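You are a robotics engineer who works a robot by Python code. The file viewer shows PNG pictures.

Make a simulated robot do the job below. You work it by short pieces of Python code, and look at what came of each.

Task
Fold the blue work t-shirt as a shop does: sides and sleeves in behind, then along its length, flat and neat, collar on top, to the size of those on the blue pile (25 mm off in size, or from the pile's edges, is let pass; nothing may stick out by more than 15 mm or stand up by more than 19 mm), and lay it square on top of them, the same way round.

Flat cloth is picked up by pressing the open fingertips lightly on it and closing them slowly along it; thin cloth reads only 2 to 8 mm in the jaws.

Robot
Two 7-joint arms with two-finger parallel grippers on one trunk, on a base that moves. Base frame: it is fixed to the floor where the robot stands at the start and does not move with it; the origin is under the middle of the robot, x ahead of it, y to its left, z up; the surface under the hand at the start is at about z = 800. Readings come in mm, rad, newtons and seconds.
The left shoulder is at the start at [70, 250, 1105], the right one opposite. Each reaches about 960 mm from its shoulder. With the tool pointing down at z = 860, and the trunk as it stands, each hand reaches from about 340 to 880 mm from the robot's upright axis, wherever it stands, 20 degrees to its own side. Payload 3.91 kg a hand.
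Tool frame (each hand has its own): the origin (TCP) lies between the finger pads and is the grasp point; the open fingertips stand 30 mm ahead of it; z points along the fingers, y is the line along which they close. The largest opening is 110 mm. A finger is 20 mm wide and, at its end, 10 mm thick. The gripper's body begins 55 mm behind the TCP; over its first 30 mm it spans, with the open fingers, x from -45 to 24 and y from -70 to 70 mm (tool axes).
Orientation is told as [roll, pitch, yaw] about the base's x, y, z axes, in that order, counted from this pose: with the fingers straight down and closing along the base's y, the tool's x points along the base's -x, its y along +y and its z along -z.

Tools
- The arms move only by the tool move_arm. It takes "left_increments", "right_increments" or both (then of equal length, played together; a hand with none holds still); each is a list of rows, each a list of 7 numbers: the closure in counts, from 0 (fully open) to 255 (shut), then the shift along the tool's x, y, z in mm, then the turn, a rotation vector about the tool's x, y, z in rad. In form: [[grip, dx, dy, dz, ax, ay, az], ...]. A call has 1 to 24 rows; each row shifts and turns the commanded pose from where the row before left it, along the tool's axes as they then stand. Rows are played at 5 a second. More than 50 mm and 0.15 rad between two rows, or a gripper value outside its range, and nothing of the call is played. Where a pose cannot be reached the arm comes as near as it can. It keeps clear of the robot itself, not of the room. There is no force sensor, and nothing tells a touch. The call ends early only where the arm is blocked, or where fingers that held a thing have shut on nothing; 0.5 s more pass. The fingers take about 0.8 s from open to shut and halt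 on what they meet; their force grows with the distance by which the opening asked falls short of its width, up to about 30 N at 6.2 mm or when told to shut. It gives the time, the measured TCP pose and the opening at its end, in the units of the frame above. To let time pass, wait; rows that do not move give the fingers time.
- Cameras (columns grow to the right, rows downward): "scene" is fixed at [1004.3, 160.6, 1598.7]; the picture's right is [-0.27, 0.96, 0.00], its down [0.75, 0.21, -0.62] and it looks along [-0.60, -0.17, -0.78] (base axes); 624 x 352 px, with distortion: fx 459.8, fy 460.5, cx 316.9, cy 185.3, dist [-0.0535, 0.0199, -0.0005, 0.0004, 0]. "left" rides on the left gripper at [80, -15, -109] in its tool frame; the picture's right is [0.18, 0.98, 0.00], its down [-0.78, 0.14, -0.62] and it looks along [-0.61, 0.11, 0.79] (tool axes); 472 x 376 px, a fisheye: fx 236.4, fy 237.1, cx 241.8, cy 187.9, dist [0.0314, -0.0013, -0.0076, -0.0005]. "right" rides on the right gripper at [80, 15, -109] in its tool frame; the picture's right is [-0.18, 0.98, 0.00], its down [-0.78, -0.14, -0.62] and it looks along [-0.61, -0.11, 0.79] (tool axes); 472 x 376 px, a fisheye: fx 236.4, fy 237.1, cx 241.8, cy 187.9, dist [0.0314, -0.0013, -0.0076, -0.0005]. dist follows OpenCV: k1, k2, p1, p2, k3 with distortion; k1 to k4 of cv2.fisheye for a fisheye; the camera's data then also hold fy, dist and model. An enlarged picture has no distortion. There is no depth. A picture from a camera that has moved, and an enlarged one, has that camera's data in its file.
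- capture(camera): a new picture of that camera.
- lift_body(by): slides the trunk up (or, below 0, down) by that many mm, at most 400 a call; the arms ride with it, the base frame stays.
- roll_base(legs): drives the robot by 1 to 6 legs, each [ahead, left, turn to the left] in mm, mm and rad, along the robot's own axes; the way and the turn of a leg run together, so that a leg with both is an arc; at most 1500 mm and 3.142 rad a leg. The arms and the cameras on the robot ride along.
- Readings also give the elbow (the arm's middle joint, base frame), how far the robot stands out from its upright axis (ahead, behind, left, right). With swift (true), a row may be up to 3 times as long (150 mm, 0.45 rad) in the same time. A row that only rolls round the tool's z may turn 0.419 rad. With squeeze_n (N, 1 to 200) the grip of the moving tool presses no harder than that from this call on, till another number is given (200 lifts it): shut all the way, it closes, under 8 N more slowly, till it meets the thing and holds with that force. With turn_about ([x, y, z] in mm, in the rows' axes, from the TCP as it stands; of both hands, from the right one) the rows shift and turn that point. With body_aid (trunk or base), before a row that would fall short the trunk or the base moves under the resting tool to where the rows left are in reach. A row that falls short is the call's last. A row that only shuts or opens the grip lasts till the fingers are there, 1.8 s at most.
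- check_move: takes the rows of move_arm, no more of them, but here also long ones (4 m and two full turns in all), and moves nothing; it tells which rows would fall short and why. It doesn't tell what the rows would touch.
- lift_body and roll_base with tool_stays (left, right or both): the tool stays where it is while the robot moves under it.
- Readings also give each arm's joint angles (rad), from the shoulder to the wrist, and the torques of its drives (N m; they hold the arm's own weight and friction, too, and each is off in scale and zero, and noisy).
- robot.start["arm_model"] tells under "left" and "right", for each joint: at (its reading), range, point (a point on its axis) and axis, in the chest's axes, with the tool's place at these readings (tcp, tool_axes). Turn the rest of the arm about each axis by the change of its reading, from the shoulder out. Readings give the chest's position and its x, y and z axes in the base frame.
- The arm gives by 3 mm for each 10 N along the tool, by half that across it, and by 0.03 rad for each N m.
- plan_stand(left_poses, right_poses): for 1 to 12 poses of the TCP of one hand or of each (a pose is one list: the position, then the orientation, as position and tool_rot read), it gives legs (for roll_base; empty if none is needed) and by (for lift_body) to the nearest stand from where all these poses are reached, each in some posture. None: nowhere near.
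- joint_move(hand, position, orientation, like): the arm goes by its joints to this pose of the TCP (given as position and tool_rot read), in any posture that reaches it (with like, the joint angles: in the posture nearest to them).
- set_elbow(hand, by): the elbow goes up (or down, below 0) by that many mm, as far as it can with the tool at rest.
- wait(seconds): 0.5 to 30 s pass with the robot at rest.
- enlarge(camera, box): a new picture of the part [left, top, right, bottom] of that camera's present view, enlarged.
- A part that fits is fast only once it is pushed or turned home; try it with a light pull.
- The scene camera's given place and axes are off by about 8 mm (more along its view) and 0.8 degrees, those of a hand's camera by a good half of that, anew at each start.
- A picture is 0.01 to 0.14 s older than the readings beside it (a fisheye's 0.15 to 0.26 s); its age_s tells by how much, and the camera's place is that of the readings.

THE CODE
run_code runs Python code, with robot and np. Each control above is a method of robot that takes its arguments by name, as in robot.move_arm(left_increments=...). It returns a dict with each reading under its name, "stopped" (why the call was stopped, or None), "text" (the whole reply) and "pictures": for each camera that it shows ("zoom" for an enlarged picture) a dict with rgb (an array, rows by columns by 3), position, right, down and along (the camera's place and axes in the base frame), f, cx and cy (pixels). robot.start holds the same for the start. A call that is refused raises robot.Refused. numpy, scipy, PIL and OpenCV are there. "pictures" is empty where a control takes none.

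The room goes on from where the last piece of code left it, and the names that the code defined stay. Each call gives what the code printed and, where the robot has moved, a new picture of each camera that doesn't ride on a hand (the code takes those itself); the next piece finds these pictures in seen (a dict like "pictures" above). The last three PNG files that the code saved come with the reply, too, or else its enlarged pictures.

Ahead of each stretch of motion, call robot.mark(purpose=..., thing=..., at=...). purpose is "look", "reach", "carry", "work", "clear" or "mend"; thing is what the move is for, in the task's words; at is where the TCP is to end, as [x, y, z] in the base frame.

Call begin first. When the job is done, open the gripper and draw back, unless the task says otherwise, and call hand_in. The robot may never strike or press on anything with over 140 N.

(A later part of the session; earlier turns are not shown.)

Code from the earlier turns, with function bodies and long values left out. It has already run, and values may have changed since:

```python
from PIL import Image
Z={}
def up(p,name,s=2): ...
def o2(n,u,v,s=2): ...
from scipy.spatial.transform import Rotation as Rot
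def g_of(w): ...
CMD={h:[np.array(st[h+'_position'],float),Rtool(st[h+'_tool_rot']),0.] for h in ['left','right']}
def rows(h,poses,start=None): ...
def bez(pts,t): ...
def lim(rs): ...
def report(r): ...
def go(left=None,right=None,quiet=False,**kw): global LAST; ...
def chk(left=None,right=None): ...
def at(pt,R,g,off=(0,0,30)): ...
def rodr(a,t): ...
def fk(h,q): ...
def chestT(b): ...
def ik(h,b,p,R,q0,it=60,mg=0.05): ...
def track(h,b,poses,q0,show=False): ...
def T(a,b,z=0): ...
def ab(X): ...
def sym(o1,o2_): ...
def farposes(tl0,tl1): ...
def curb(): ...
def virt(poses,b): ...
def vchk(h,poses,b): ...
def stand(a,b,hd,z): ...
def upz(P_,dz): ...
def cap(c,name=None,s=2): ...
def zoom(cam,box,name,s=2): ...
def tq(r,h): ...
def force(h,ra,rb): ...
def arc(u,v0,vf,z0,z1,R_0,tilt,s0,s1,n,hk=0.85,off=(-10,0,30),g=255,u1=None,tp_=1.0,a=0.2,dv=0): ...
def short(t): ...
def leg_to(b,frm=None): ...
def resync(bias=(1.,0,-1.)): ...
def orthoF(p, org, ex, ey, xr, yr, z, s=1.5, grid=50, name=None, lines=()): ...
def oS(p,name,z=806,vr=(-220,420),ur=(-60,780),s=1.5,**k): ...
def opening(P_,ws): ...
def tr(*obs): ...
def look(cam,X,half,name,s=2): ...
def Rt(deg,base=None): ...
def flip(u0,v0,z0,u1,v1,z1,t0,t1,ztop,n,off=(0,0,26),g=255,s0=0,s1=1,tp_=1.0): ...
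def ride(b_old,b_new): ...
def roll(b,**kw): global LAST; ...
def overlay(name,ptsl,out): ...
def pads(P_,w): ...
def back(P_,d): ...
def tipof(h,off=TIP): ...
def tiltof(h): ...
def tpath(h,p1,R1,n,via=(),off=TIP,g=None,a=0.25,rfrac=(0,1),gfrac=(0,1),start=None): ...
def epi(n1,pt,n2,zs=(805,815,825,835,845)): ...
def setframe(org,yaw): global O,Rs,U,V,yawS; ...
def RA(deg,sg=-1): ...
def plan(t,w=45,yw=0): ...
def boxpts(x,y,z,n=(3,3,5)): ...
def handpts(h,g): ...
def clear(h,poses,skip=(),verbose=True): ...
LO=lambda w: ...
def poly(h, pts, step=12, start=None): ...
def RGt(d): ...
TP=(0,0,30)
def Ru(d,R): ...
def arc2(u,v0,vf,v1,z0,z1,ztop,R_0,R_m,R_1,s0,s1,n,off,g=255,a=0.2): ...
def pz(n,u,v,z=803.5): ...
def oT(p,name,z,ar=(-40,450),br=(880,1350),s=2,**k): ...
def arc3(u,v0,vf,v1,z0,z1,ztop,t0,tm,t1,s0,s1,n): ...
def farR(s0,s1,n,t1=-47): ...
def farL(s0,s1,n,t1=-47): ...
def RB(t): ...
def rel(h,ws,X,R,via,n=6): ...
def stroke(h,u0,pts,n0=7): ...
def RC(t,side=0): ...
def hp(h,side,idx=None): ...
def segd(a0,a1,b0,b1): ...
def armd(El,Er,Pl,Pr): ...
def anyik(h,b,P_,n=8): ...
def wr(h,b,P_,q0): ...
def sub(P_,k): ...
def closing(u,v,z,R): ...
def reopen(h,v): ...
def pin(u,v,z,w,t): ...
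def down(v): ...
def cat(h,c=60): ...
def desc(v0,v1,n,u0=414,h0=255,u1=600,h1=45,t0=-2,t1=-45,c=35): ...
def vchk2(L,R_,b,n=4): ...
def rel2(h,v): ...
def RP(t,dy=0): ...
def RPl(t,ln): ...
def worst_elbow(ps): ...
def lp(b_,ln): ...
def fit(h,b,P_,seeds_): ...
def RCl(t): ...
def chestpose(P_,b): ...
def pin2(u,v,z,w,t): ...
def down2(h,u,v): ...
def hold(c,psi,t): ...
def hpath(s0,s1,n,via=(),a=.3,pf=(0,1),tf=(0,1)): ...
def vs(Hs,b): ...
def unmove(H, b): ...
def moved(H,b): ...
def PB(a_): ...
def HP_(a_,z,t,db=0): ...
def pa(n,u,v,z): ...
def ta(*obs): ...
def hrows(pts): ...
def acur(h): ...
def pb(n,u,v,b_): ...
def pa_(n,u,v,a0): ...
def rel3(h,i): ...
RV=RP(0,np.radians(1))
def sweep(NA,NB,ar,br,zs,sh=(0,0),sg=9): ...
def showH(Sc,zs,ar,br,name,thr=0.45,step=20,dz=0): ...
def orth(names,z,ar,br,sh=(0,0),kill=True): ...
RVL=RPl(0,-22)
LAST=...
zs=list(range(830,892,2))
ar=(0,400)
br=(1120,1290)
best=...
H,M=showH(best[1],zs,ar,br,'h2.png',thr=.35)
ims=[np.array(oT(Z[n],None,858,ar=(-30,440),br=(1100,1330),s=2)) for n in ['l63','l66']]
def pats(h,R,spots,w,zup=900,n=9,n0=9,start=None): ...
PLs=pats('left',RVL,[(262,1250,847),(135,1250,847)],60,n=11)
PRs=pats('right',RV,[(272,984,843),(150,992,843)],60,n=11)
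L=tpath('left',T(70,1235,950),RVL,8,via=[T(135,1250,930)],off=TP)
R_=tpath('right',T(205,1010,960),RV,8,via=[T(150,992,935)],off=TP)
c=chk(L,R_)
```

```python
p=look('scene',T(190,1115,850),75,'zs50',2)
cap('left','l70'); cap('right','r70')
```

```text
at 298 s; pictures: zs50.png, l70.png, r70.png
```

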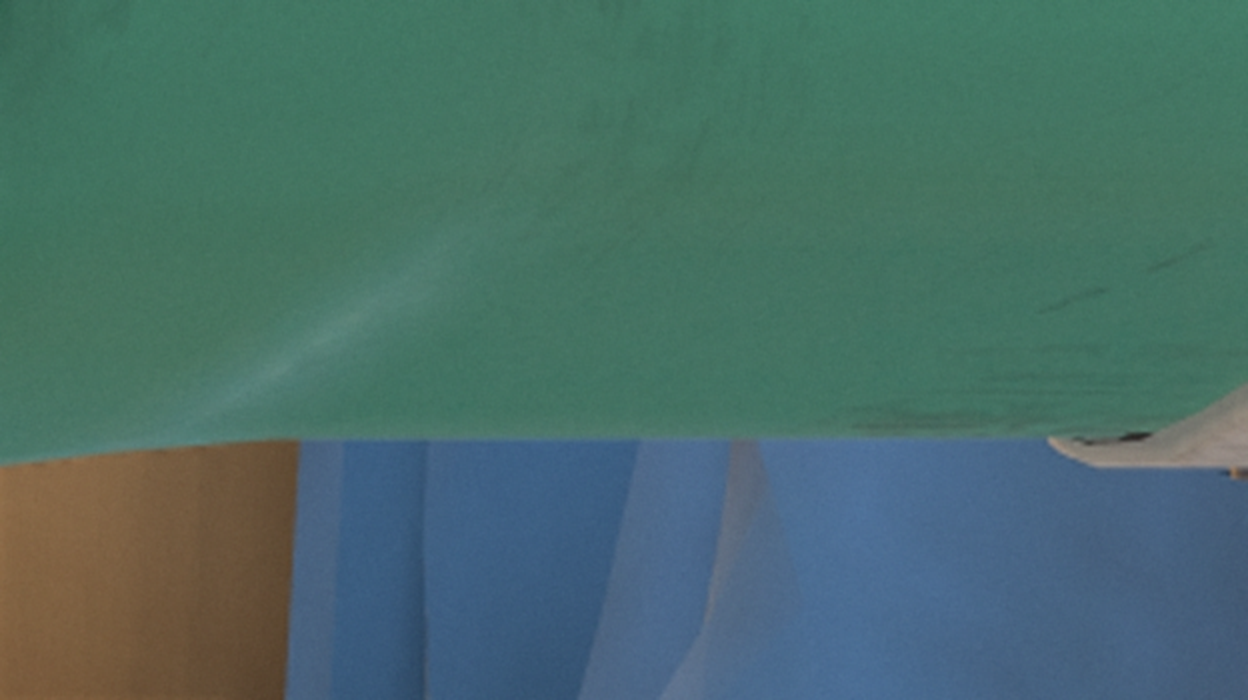

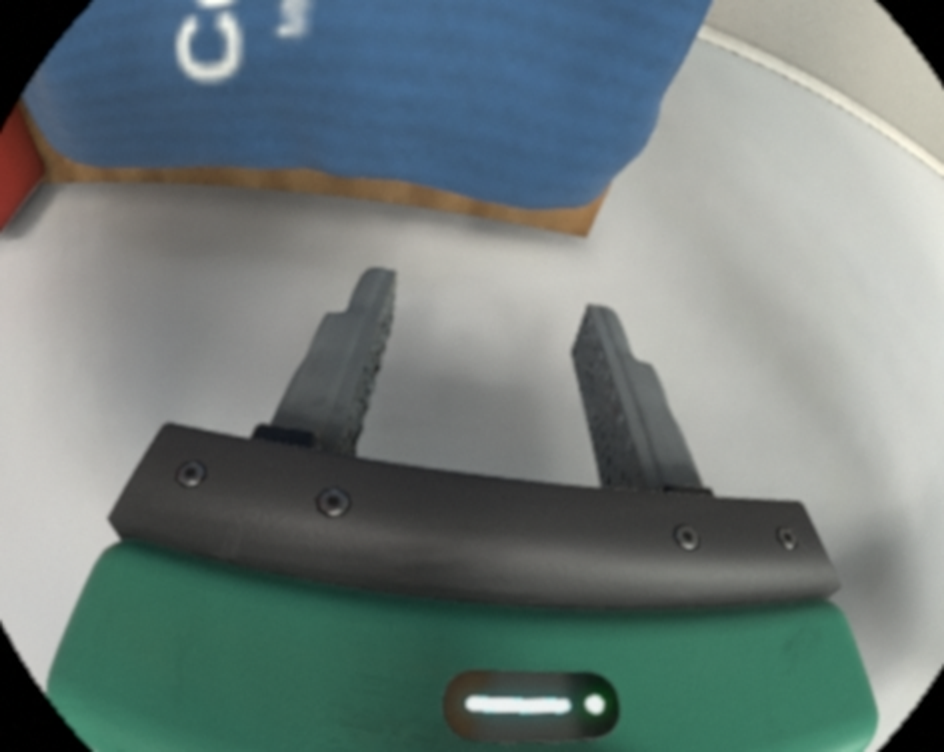

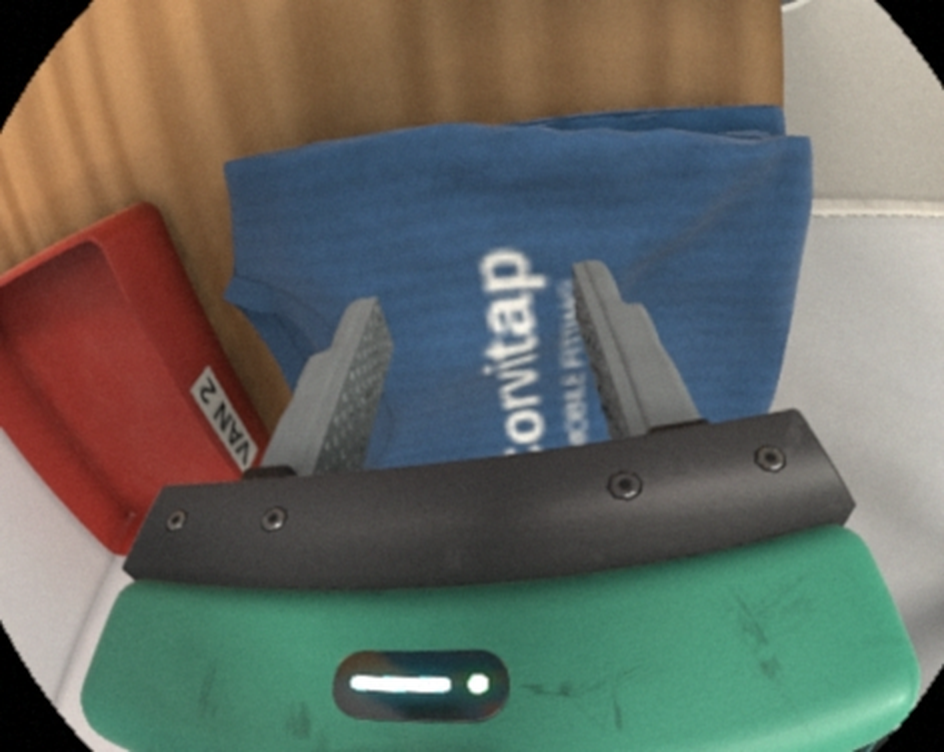

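```python
cap('scene','s70',2)
zoom('left',[0,0,380,140],'zl50',2)
for k in ['zl42','zl43','zl44','zl45','zl46','l66','l67','l68','zl40','zl41']:
    p=Z[k]; print(k,np.round(ab(np.array(p['position']))),p['rgb'].shape,round(p['f']))
```

```text
zl42 [ 216. 1096. 1074.] (472, 472, 3) 499
zl43 [ 216. 1096. 1074.] (472, 472, 3) 413
zl44 [ 216. 1096. 1074.] (472, 472, 3) 531
zl45 [  84. 1107. 1048.] (472, 472, 3) 369
zl46 [  84. 1107. 1048.] (472, 472, 3) 528
l66 [ 216. 1096. 1074.] (376, 472, 3) 236
l67 [ 147. 1121.  950.] (376, 472, 3) 236
l68 [  84. 1107. 1048.] (376, 472, 3) 236
zl40 [  33. 1072. 1110.] (472, 472, 3) 422
zl41 [  33. 1072. 1110.] (472, 472, 3) 429
at 298 s; pictures: s70.png, zl50.png
```

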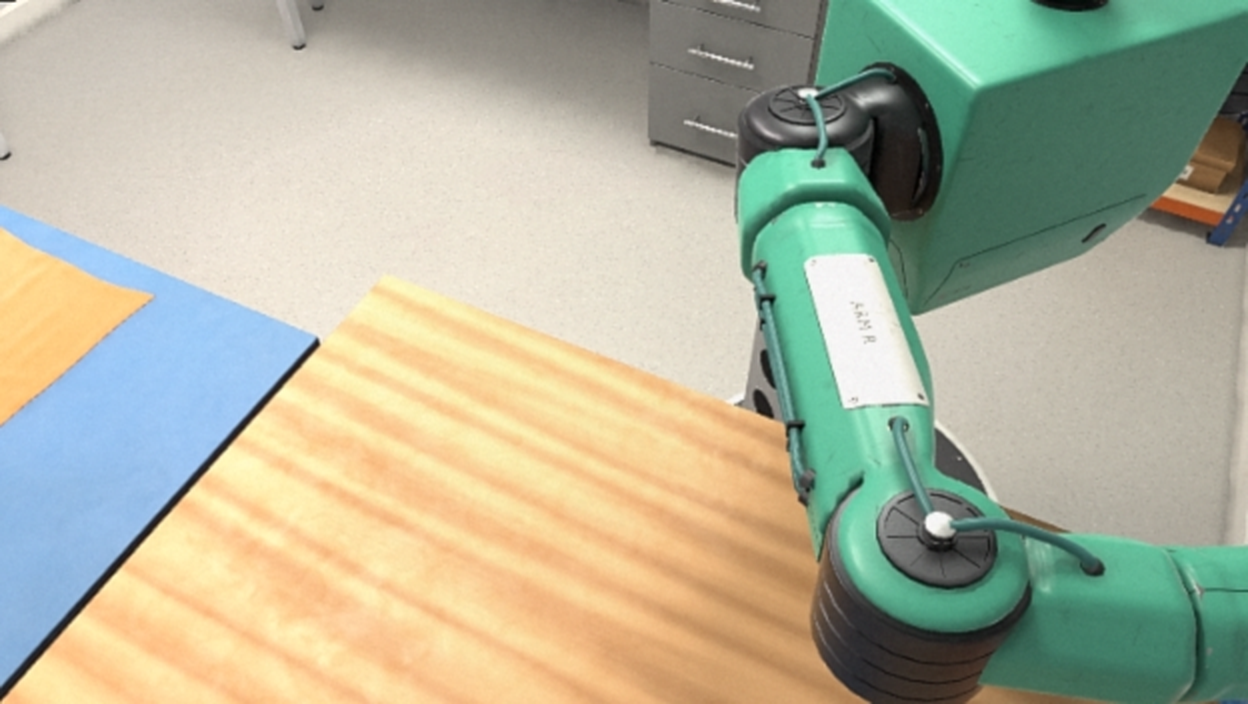

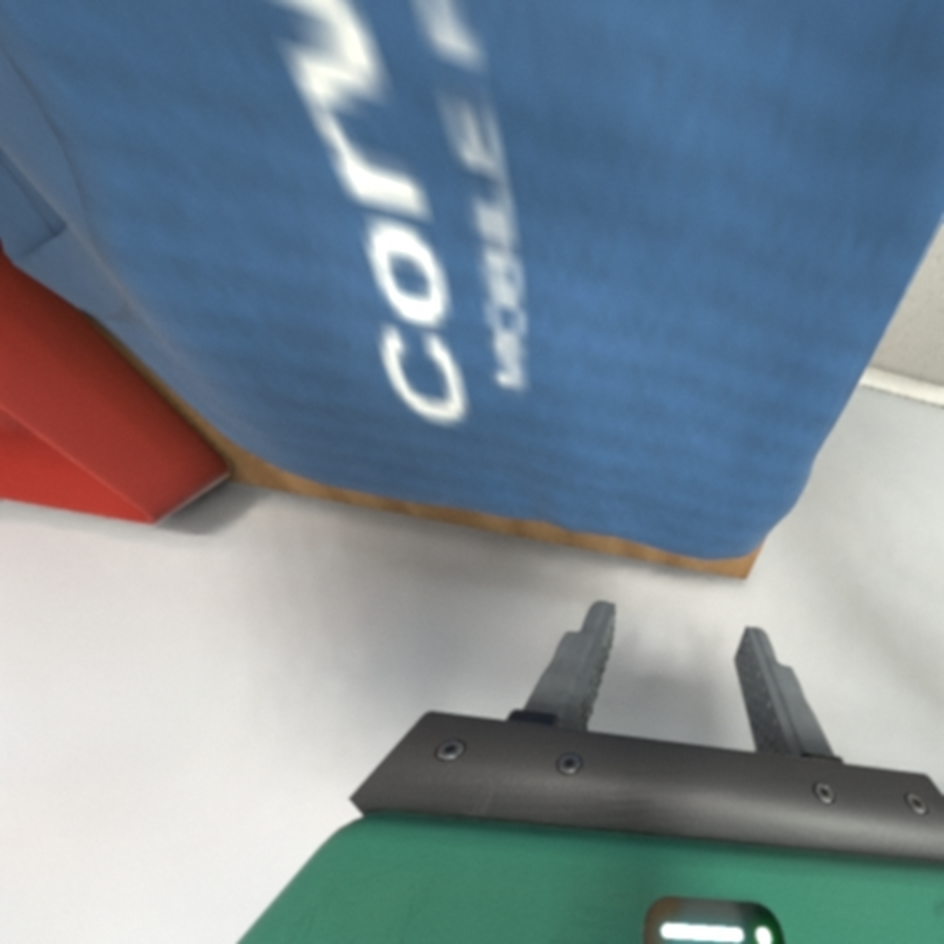

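```python
for k in ['r64','r65','zr36','zr37','zr38','zr39','r67','r68','r70']:
    p=Z[k]; print(k,np.round(ab(np.array(p['position']))),p['rgb'].shape,round(p['f']))
look('right',T(200,1080,855),90,'zr50',2)
look('left',T(170,1110,858),75,'zl51',2)
ims=[]
for k in ['zr50','zl51']:
    oT(Z[k],'o_'+k+'.png',858,ar=(60,330),br=(980,1250),s=3)
import os; print([f for f in os.listdir('.') if f.startswith('o_z')][-6:])
```

```text
r64 [ 35. 915. 986.] (376, 472, 3) 236
r65 [ 288.  884. 1072.] (376, 472, 3) 236
zr36 [ 288.  884. 1072.] (472, 472, 3) 689
zr37 [ 288.  884. 1072.] (472, 472, 3) 561
zr38 [ 288.  884. 1072.] (472, 472, 3) 810
zr39 [ 288.  884. 1072.] (472, 472, 3) 563
r67 [135. 911. 987.] (376, 472, 3) 236
r68 [ 190.  930. 1098.] (376, 472, 3) 236
r70 [ 190.  930. 1098.] (376, 472, 3) 236
['o_zr50.png', 'o_zl51.png']
at 298 s; pictures: zl51.png, o_zr50.png, o_zl51.png
```

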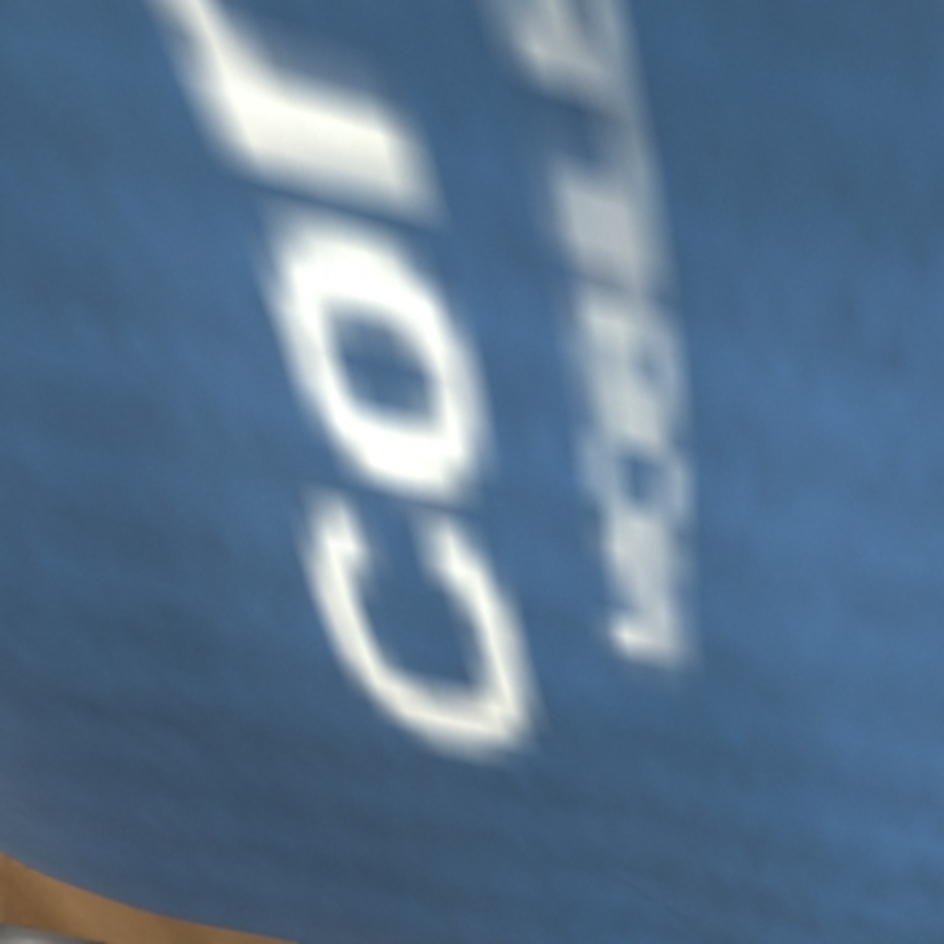

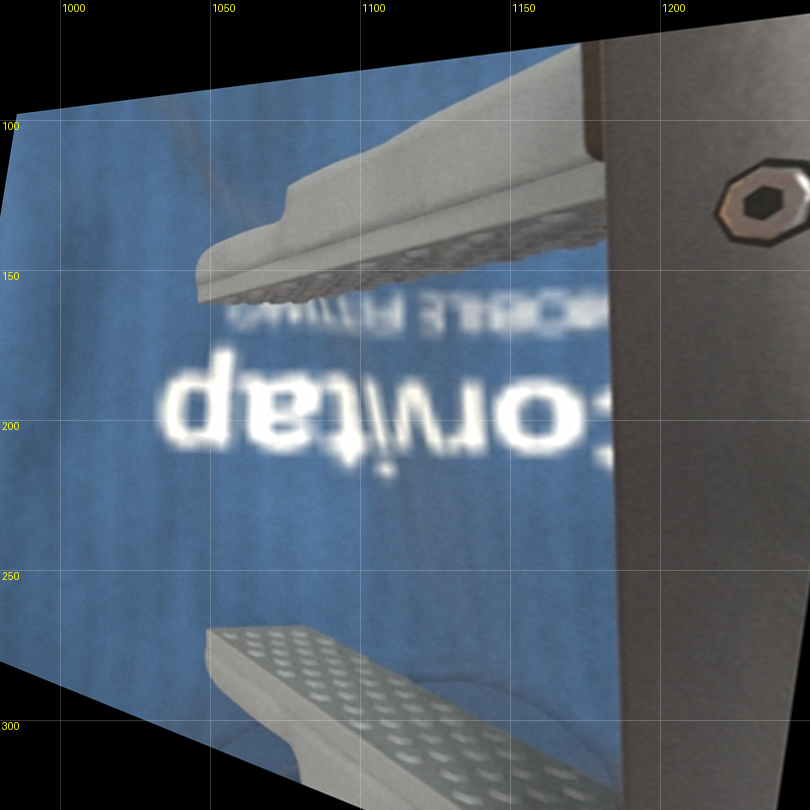

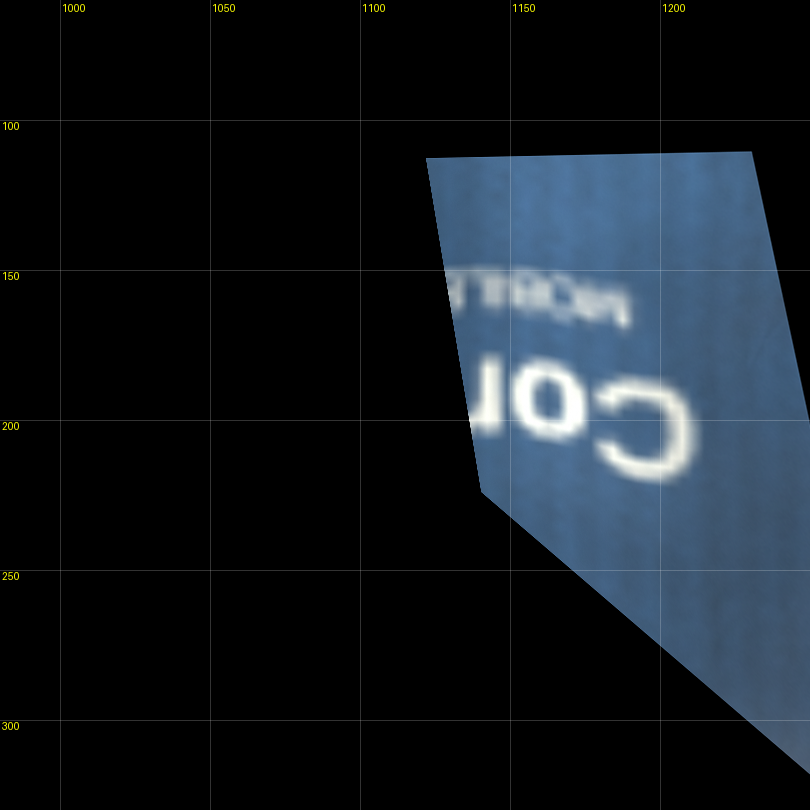

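```python
zoom('right',[110,40,420,260],'zr51',2)
Xr=T(262,1084,915)
P=tpath('right',Xr,RV,6,off=TP,g=g_of(60))
print(clear('right',P))
print(chk(right=P))
robot.mark(purpose='reach',thing='blue work t-shirt (ridge to pat flat)',at=[float(x) for x in Xr])
go(right=P)
cap('right','r71'); zoom('right',[110,20,420,240],'zr52',2)
zs=list(range(840,895,2))
ar=(60,380); br=(950,1200)
Sc=sweep(['zr51'],['zr52'],ar,br,zs,(0,0),9)
H,M=showH(Sc,zs,ar,br,'H1.png',dz=-4)
```

```text
right clear: {}
{}
every row is in reach
{'stopped': None, 'text': 'every row is in reach', 'every row is in reach': '', 'pictures': {}}
left pos [600.2 839.4 976.8] err [-0.2  0.2 -1. ] roterr(mrad) [-0.3 -1.8 -7. ] grip 58.5 elbow [229.8, 875.0, 1125.1]
    q [1.574, 0.496, -1.489, 1.548, 1.185, -1.71, 1.703] tq [33.58, 0.23, 12.02, -0.2, -0.15, -0.29, -0.15]
right pos [764.9 669.2 943.2] err [-0.5  0.8 -1.8] roterr(mrad) [-9.5 -2.5 -4.7] grip 60.3 elbow [746.9, 297.0, 1142.1]
    q [1.623, 0.309, -1.623, 1.204, -1.518, 1.56, -2.962] tq [22.46, -0.39, 6.64, -0.22, -0.11, -0.06, 0.12]
clock 300.1 stopped None base [169.5, 276.7, 0.694] chest [174.6, 278.0, 1122.3]
at 300 s; pictures: scene, r71.png, zr52.png, H1.png
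```

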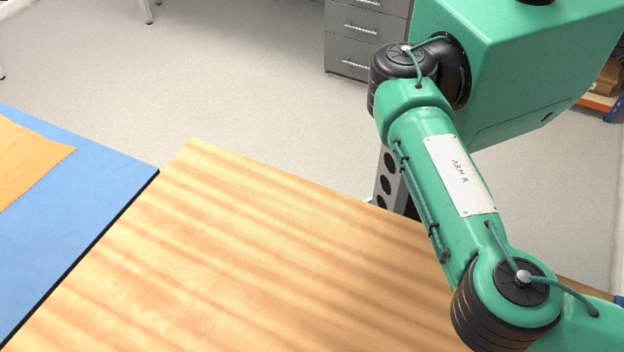

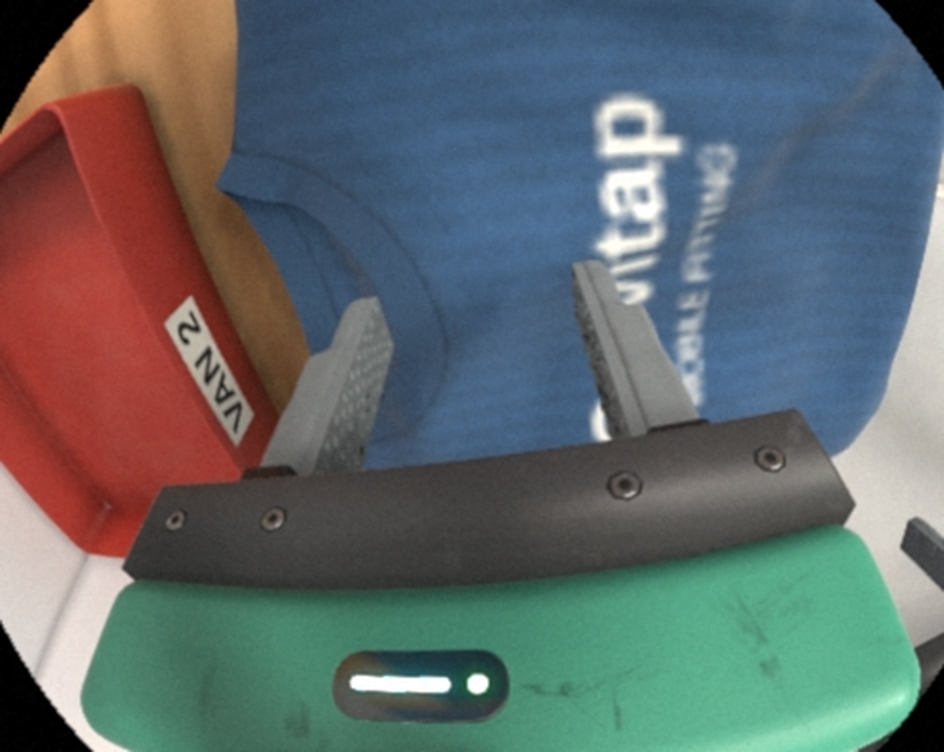

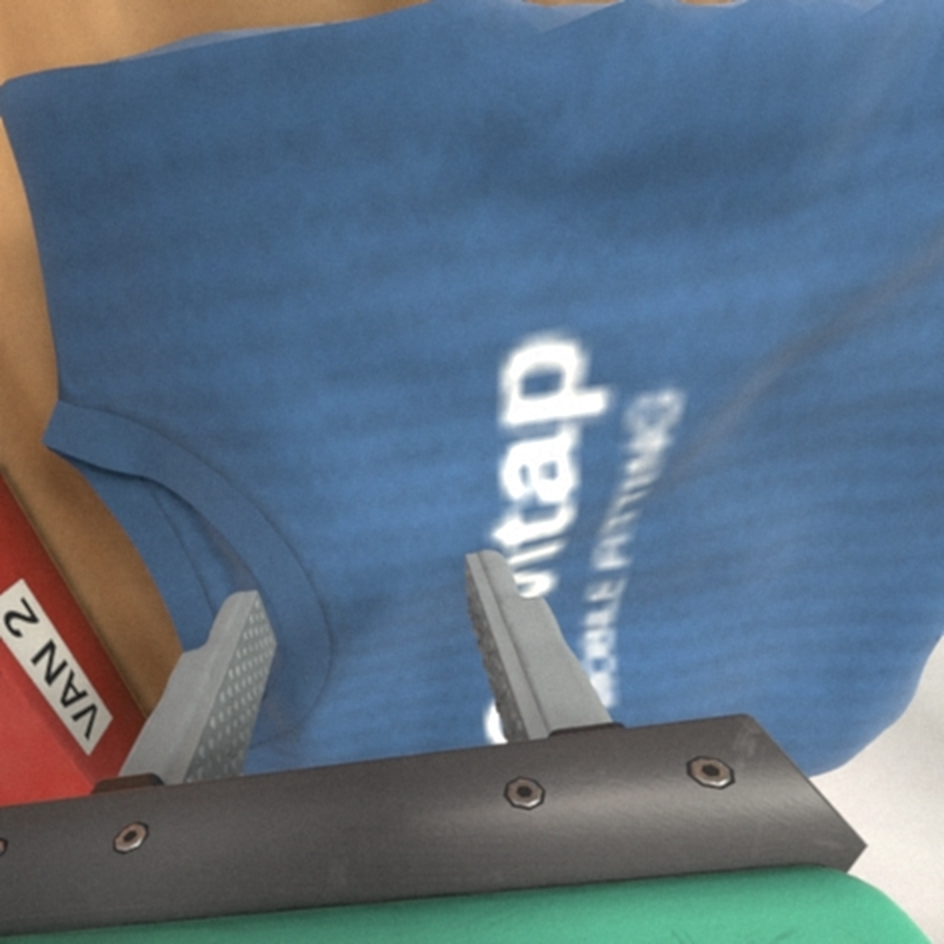

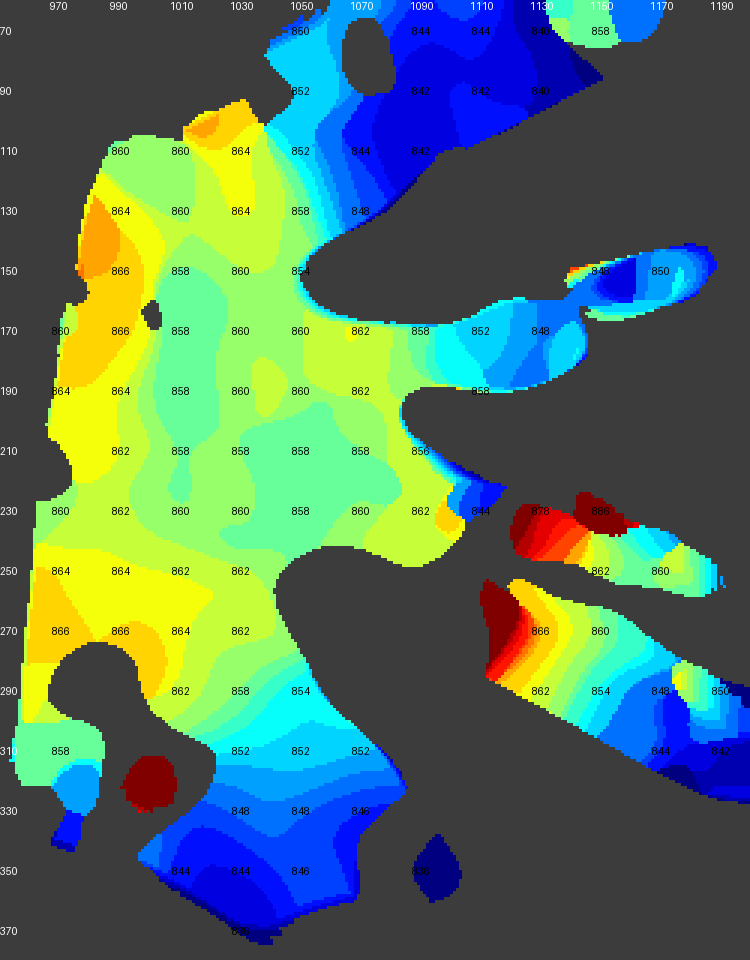

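```python
P=pats('right',RV,[(248,1082,846)],60,n0=6)
robot.mark(purpose='work',thing='blue work t-shirt (pat flat)',at=[float(x) for x in T(248,1082,846)])
go(right=P)
Xr=T(170,900,985); Xl=T(235,1200,935)
PR=tpath('right',Xr,RV,13,via=[T(246,1080,935)],off=TP,g=g_of(60))
PL=[CMD['left']]*5+tpath('left',Xl,RVL,8,off=TP,g=g_of(60))
print(clear('right',PR),clear('left',PL))
print(chk(left=PL,right=PR))
for l,r in zip(PL,PR): print(np.round(ab(l[0])),np.round(ab(r[0])))
```

```text
left pos [599.3 838.7 977.6] err [-1.1 -0.5 -0.2] roterr(mrad) [ 1.5 -3.1 -7.3] grip 58.5 elbow [229.8, 875.0, 1125.1]
    q [1.574, 0.496, -1.489, 1.546, 1.185, -1.709, 1.703] tq [32.74, -0.48, 11.68, -0.68, -0.21, -0.19, -0.18]
right pos [750.5 669.6 879.4] err [-0.8  0.7  3.4] roterr(mrad) [-4.7 -4.3 -6.7] grip 60.1 elbow [746.1, 298.9, 1109.0]
    q [1.539, 0.304, -1.656, 1.23, -1.574, 1.473, -2.925] tq [17.22, -1.14, 4.06, -0.09, -0.02, -0.04, 0.14]
clock 301.6 stopped None base [169.5, 276.7, 0.694] chest [173.5, 277.0, 1122.6]
right clear: {'finger/pile': (20.3, 0)}
left clear: {}
{('finger', 'pile'): (np.float64(20.3), 0)} {}
every row is in reach
{'stopped': None, 'text': 'every row is in reach', 'every row is in reach': '', 'pictures': {}}
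[  70. 1224.  978.] [ 248. 1082.  883.]
[  70. 1224.  978.] [ 246. 1079.  898.]
[  70. 1224.  978.] [ 242. 1070.  918.]
[  70. 1224.  978.] [ 236. 1056.  936.]
[  70. 1224.  978.] [ 229. 1039.  952.]
[  80. 1222.  977.] [ 221. 1021.  965.]
[ 102. 1217.  975.] [ 213. 1001.  977.]
[ 127. 1212.  973.] [204. 981. 987.]
[ 153. 1206.  970.] [195. 960. 995.]
[ 177. 1201.  968.] [ 187.  939. 1003.]
[ 202. 1196.  966.] [ 178.  920. 1009.]
[ 225. 1191.  964.] [ 173.  907. 1013.]
[ 235. 1189.  963.] [ 170.  900. 1015.]
at 302 s; pictures: scene
```

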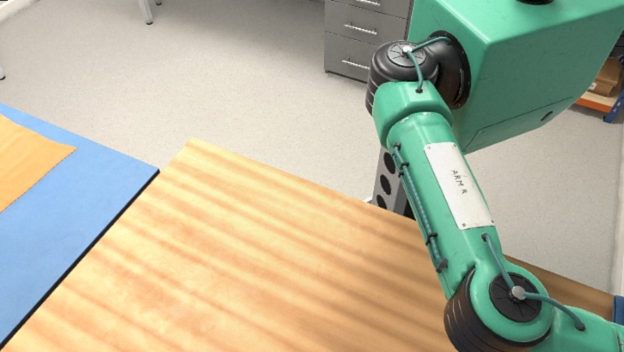

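```python
look('left',T(70,1200,865),85,'zl52',1); look('left',T(220,1200,865),70,'zl53',1); cap('left','l71',1)
robot.mark(purpose='reach',thing='blue work t-shirt (left flap to pat flat)',at=[float(x) for x in Xl])
go(left=PL,right=PR)
cap('left','l72',1); look('left',T(70,1200,865),70,'zl54',1); look('left',T(230,1200,865),95,'zl55',1)
cap('right','r72',2)
ar=(0,400); br=(1090,1290)
Sc=sweep(['l71','zl52','zl53'],['l72','zl54','zl55'],ar,br,zs,(0,0),9)
up(Z['l72'],'l72',2)
HL2,ML2=showH(Sc,zs,ar,br,'H2.png')
```

```text
left pos [756.6 775.3 961.4] err [-0.3 -1.  -1.4] roterr(mrad) [ 0.  -0.  -8.2] grip 58.5 elbow [374.0, 764.0, 1121.8]
    q [1.566, 0.037, -1.499, 0.956, 1.138, -1.634, 1.588] tq [38.27, -0.48, 9.53, -0.06, -0.1, -0.23, -0.16]
right pos [ 642.4  503.7 1012.7] err [-0.6  0.6 -2.3] roterr(mrad) [-4.4 -2.3 -6.7] grip 60.3 elbow [780.1, 161.1, 1178.9]
    q [1.742, 0.656, -1.55, 1.974, -1.403, 1.637, -2.531] tq [17.38, -1.2, 6.83, -1.98, -0.01, -0.02, 0.1]
clock 305.6 stopped None base [169.5, 276.7, 0.694] chest [175.2, 277.0, 1122.3]
at 306 s; pictures: scene, r72.png, l72.png, H2.png
```

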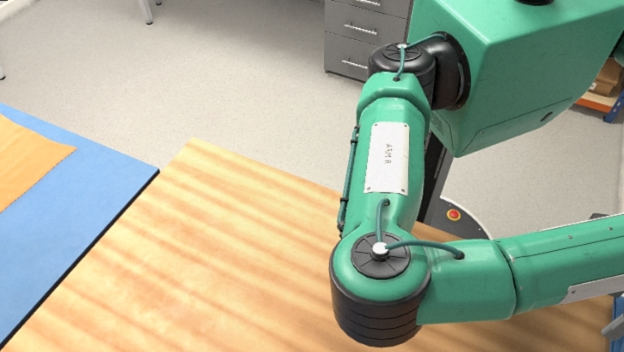

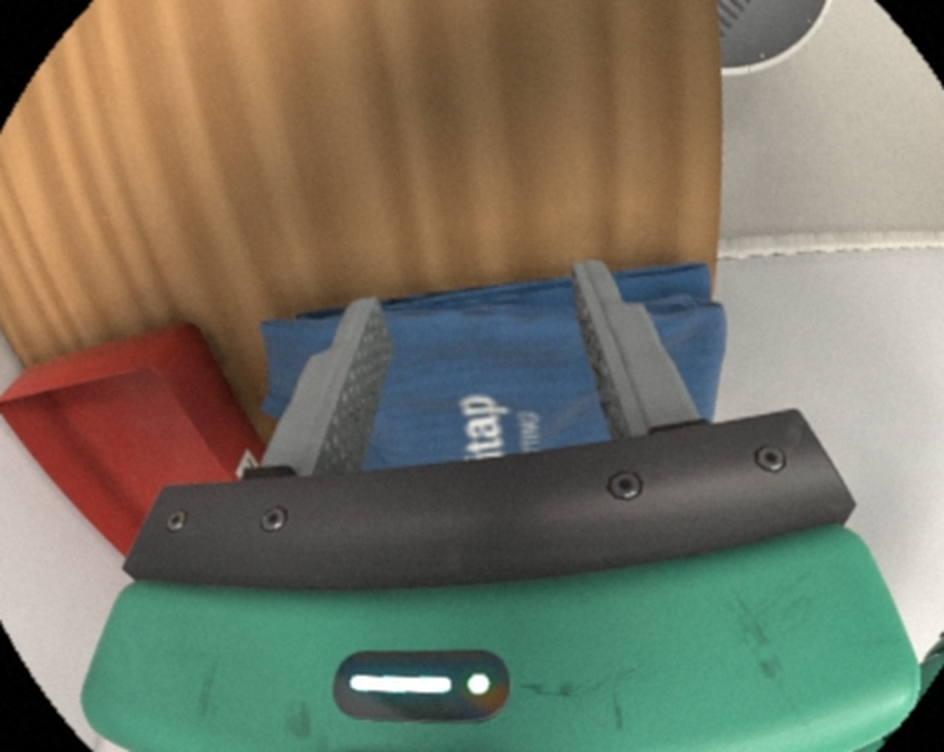

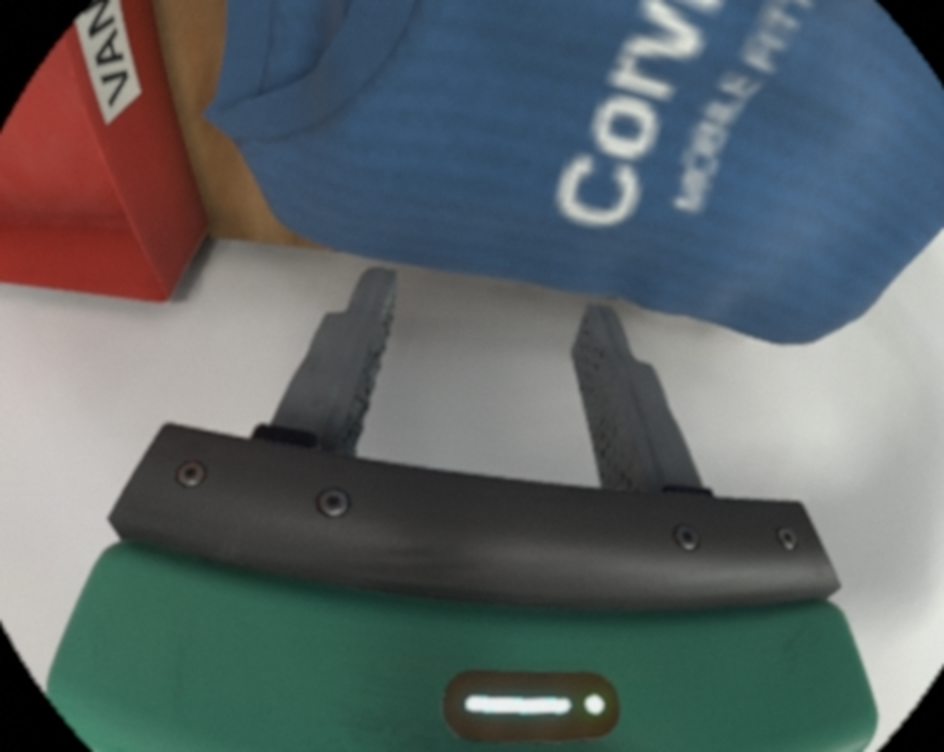

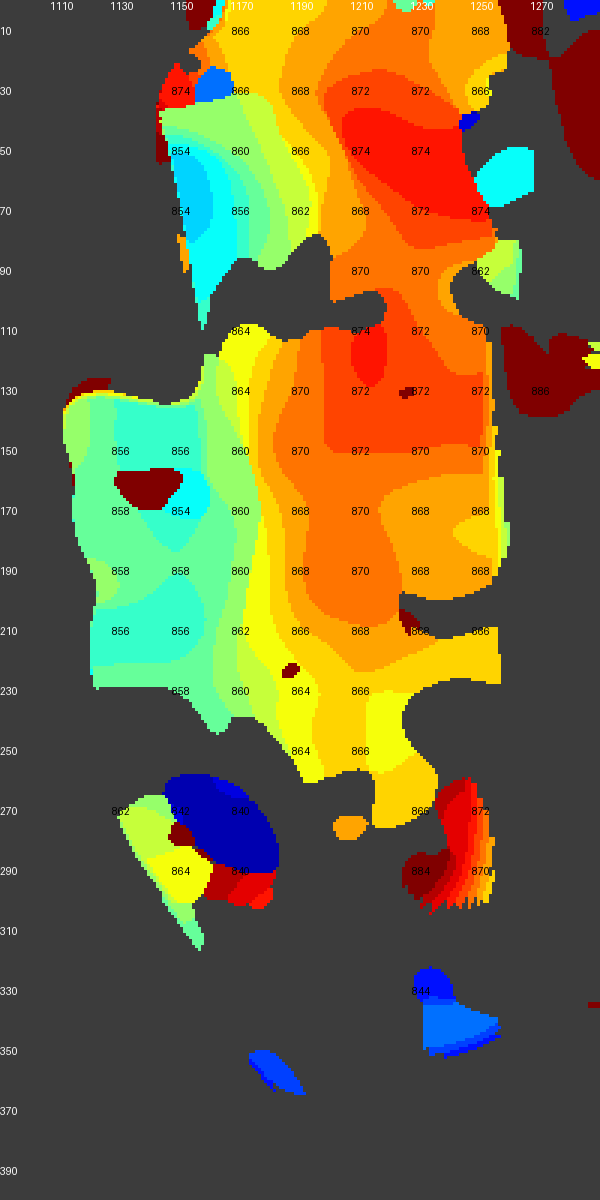

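```python
P=pats('left',RVL,[(168,1203,847),(78,1214,847)],60,n=9,n0=8)
print(len(P),clear('left',P),chk(left=P))
robot.mark(purpose='work',thing='blue work t-shirt (pat flat)',at=[float(x) for x in T(78,1214,847)])
go(left=P)
P=pats('left',RVL,[(60,1243,847),(58,1182,846)],60,n=8,n0=8)
print(len(P),clear('left',P),chk(left=P))
for p in P: print(np.round(ab(p[0]+p[1]@np.array(TP,float))))
```

```text
left clear: {'finger/pile': (10.3, 18)}
every row is in reach
19 {('finger', 'pile'): (np.float64(10.3), 18)} {'stopped': None, 'text': 'every row is in reach', 'every row is in reach': '', 'pictures': {}}
left pos [604.6 818.  881.3] err [-0.1  0.8  6.5] roterr(mrad) [ 7.4 -9.8 -7.6] grip 58.7 elbow [239.1, 869.1, 1079.1]
    q [1.45, 0.466, -1.564, 1.555, 1.077, -1.599, 1.791] tq [20.15, 0.06, 3.51, 0.67, 1.14, -0.18, -0.1]
right pos [ 641.2  503.4 1013.1] err [-1.8  0.3 -1.9] roterr(mrad) [-2.8 -4.6 -6.7] grip 60.3 elbow [780.0, 161.0, 1179.9]
    q [1.74, 0.656, -1.552, 1.972, -1.405, 1.635, -2.531] tq [16.61, -1.43, 6.84, -2.02, -0.05, -0.1, 0.02]
clock 309.5 stopped None base [169.6, 276.7, 0.694] chest [173.3, 276.2, 1123.4]
left clear: {'finger/pile': (9.3, 17)}
every row is in reach
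18 {('finger', 'pile'): (np.float64(9.3), 17)} {'stopped': None, 'text': 'every row is in reach', 'every row is in reach': '', 'pictures': {}}
[  78. 1214.  855.]
[  77. 1215.  873.]
[  75. 1218.  895.]
[  69. 1229.  913.]
[  63. 1239.  895.]
[  61. 1242.  873.]
[  60. 1243.  855.]
[  60. 1243.  847.]
[  60. 1243.  847.]
[  60. 1243.  856.]
[  60. 1240.  876.]
[  60. 1232.  899.]
[  59. 1212.  913.]
[  58. 1193.  898.]
[  58. 1184.  875.]
[  58. 1182.  855.]
[  58. 1182.  846.]
[  58. 1182.  846.]
at 310 s; pictures: scene
```

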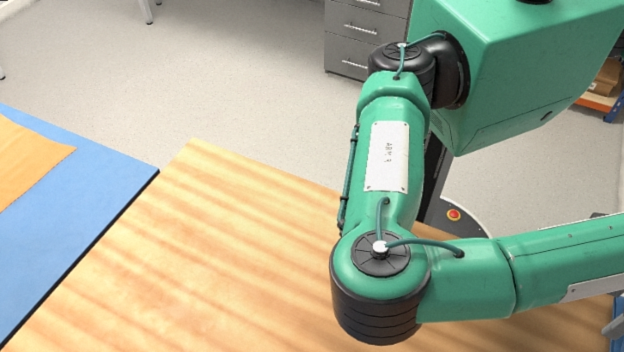

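```python
P=pats('left',RVL,[(60,1243,849),(58,1182,847)],60,n=8,n0=8)
Xl=T(45,1185,950)
P+=tpath('left',Xl,RVL,6,via=[T(58,1182,900)],off=TP,g=g_of(60),start=P[-1])
print(len(P),chk(left=P))
robot.mark(purpose='work',thing='blue work t-shirt (pat flat)',at=[float(x) for x in Xl])
go(left=P)
cap('left','l73',2); look('left',T(70,1190,865),90,'zl56',1); look('left',T(220,1190,865),70,'zl57',2)
cap('right','r73',1); zoom('right',[120,110,380,250],'zr53',2)
```

```text
every row is in reach
24 {'stopped': None, 'text': 'every row is in reach', 'every row is in reach': '', 'pictures': {}}
left pos [566.9 794.7 976.6] err [-0.3  0.4 -1.2] roterr(mrad) [-0.3 -1.8 -7. ] grip 58.5 elbow [217.0, 880.9, 1125.1]
    q [1.571, 0.532, -1.489, 1.73, 1.208, -1.761, 1.84] tq [31.77, -0.12, 12.0, -0.54, -0.18, -0.32, -0.14]
right pos [ 642.1  504.2 1012.6] err [-0.9  1.1 -2.4] roterr(mrad) [-4.4 -2.3 -6.7] grip 60.3 elbow [780.0, 161.0, 1179.9]
    q [1.74, 0.656, -1.552, 1.972, -1.403, 1.635, -2.531] tq [17.1, -1.29, 6.92, -1.58, -0.02, 0.03, 0.03]
clock 318.9 stopped None base [169.5, 276.7, 0.694] chest [174.3, 277.3, 1123.1]
at 319 s; pictures: scene, zl57.png, r73.png, zr53.png
```

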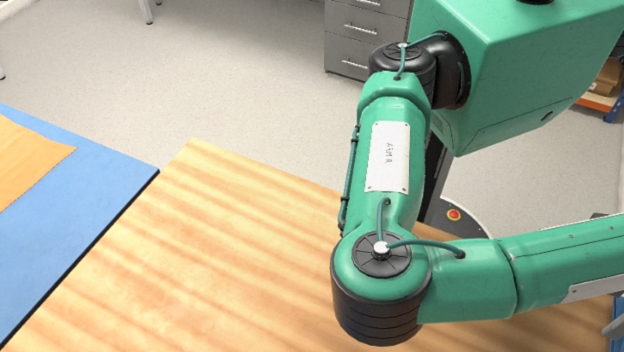

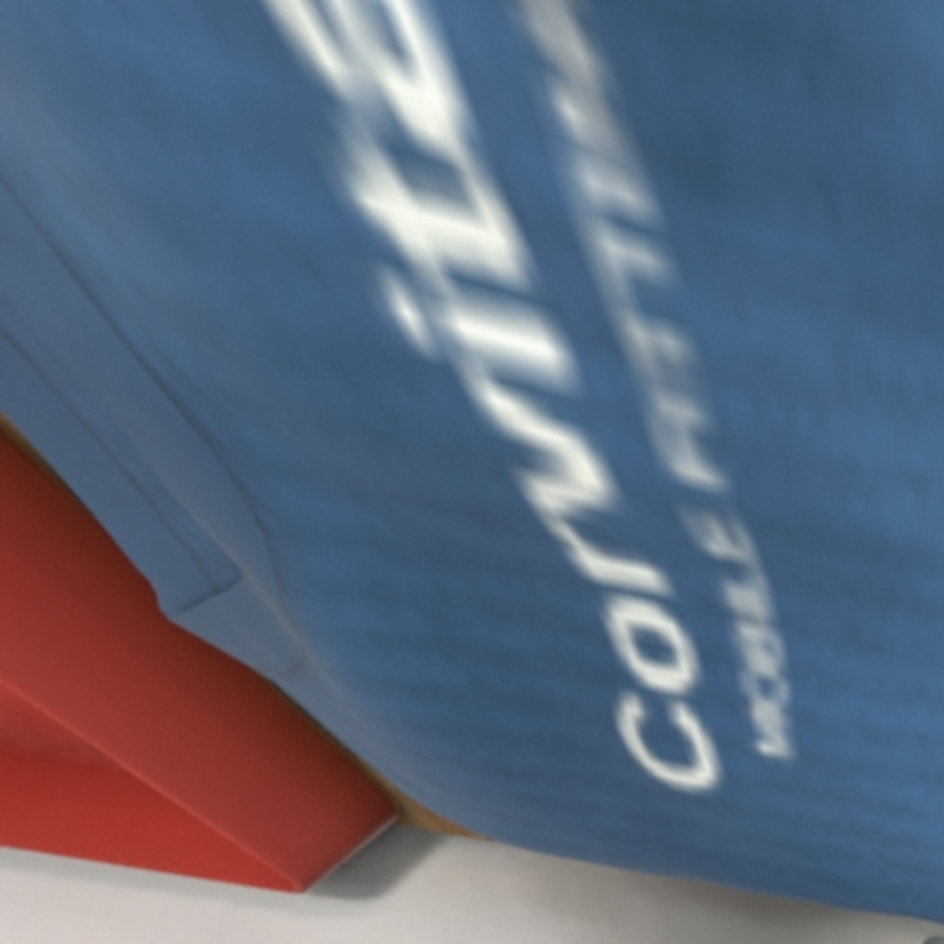

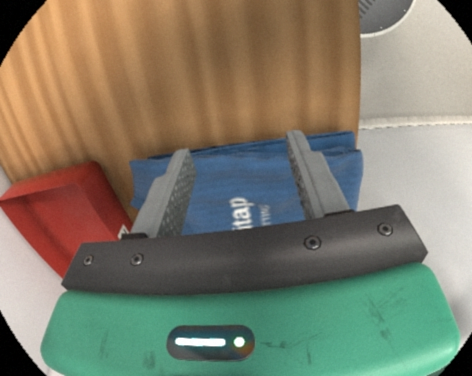

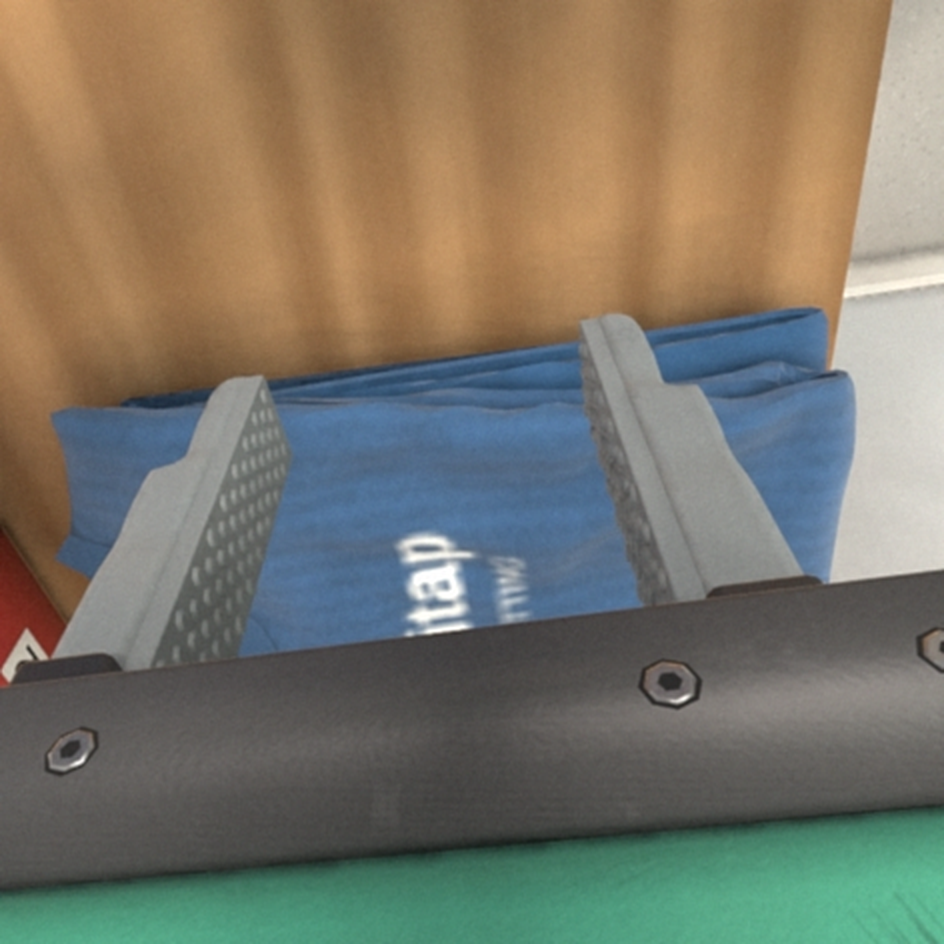

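```python
up(Z['l73'],'l73',2); up(Z['zl56'],'zl56',2)
oT(Z['l73'],'o_l73.png',862,ar=(-40,420),br=(1040,1330),s=2);
```

```text
at 319 s; pictures: l73.png, zl56.png, o_l73.png
```

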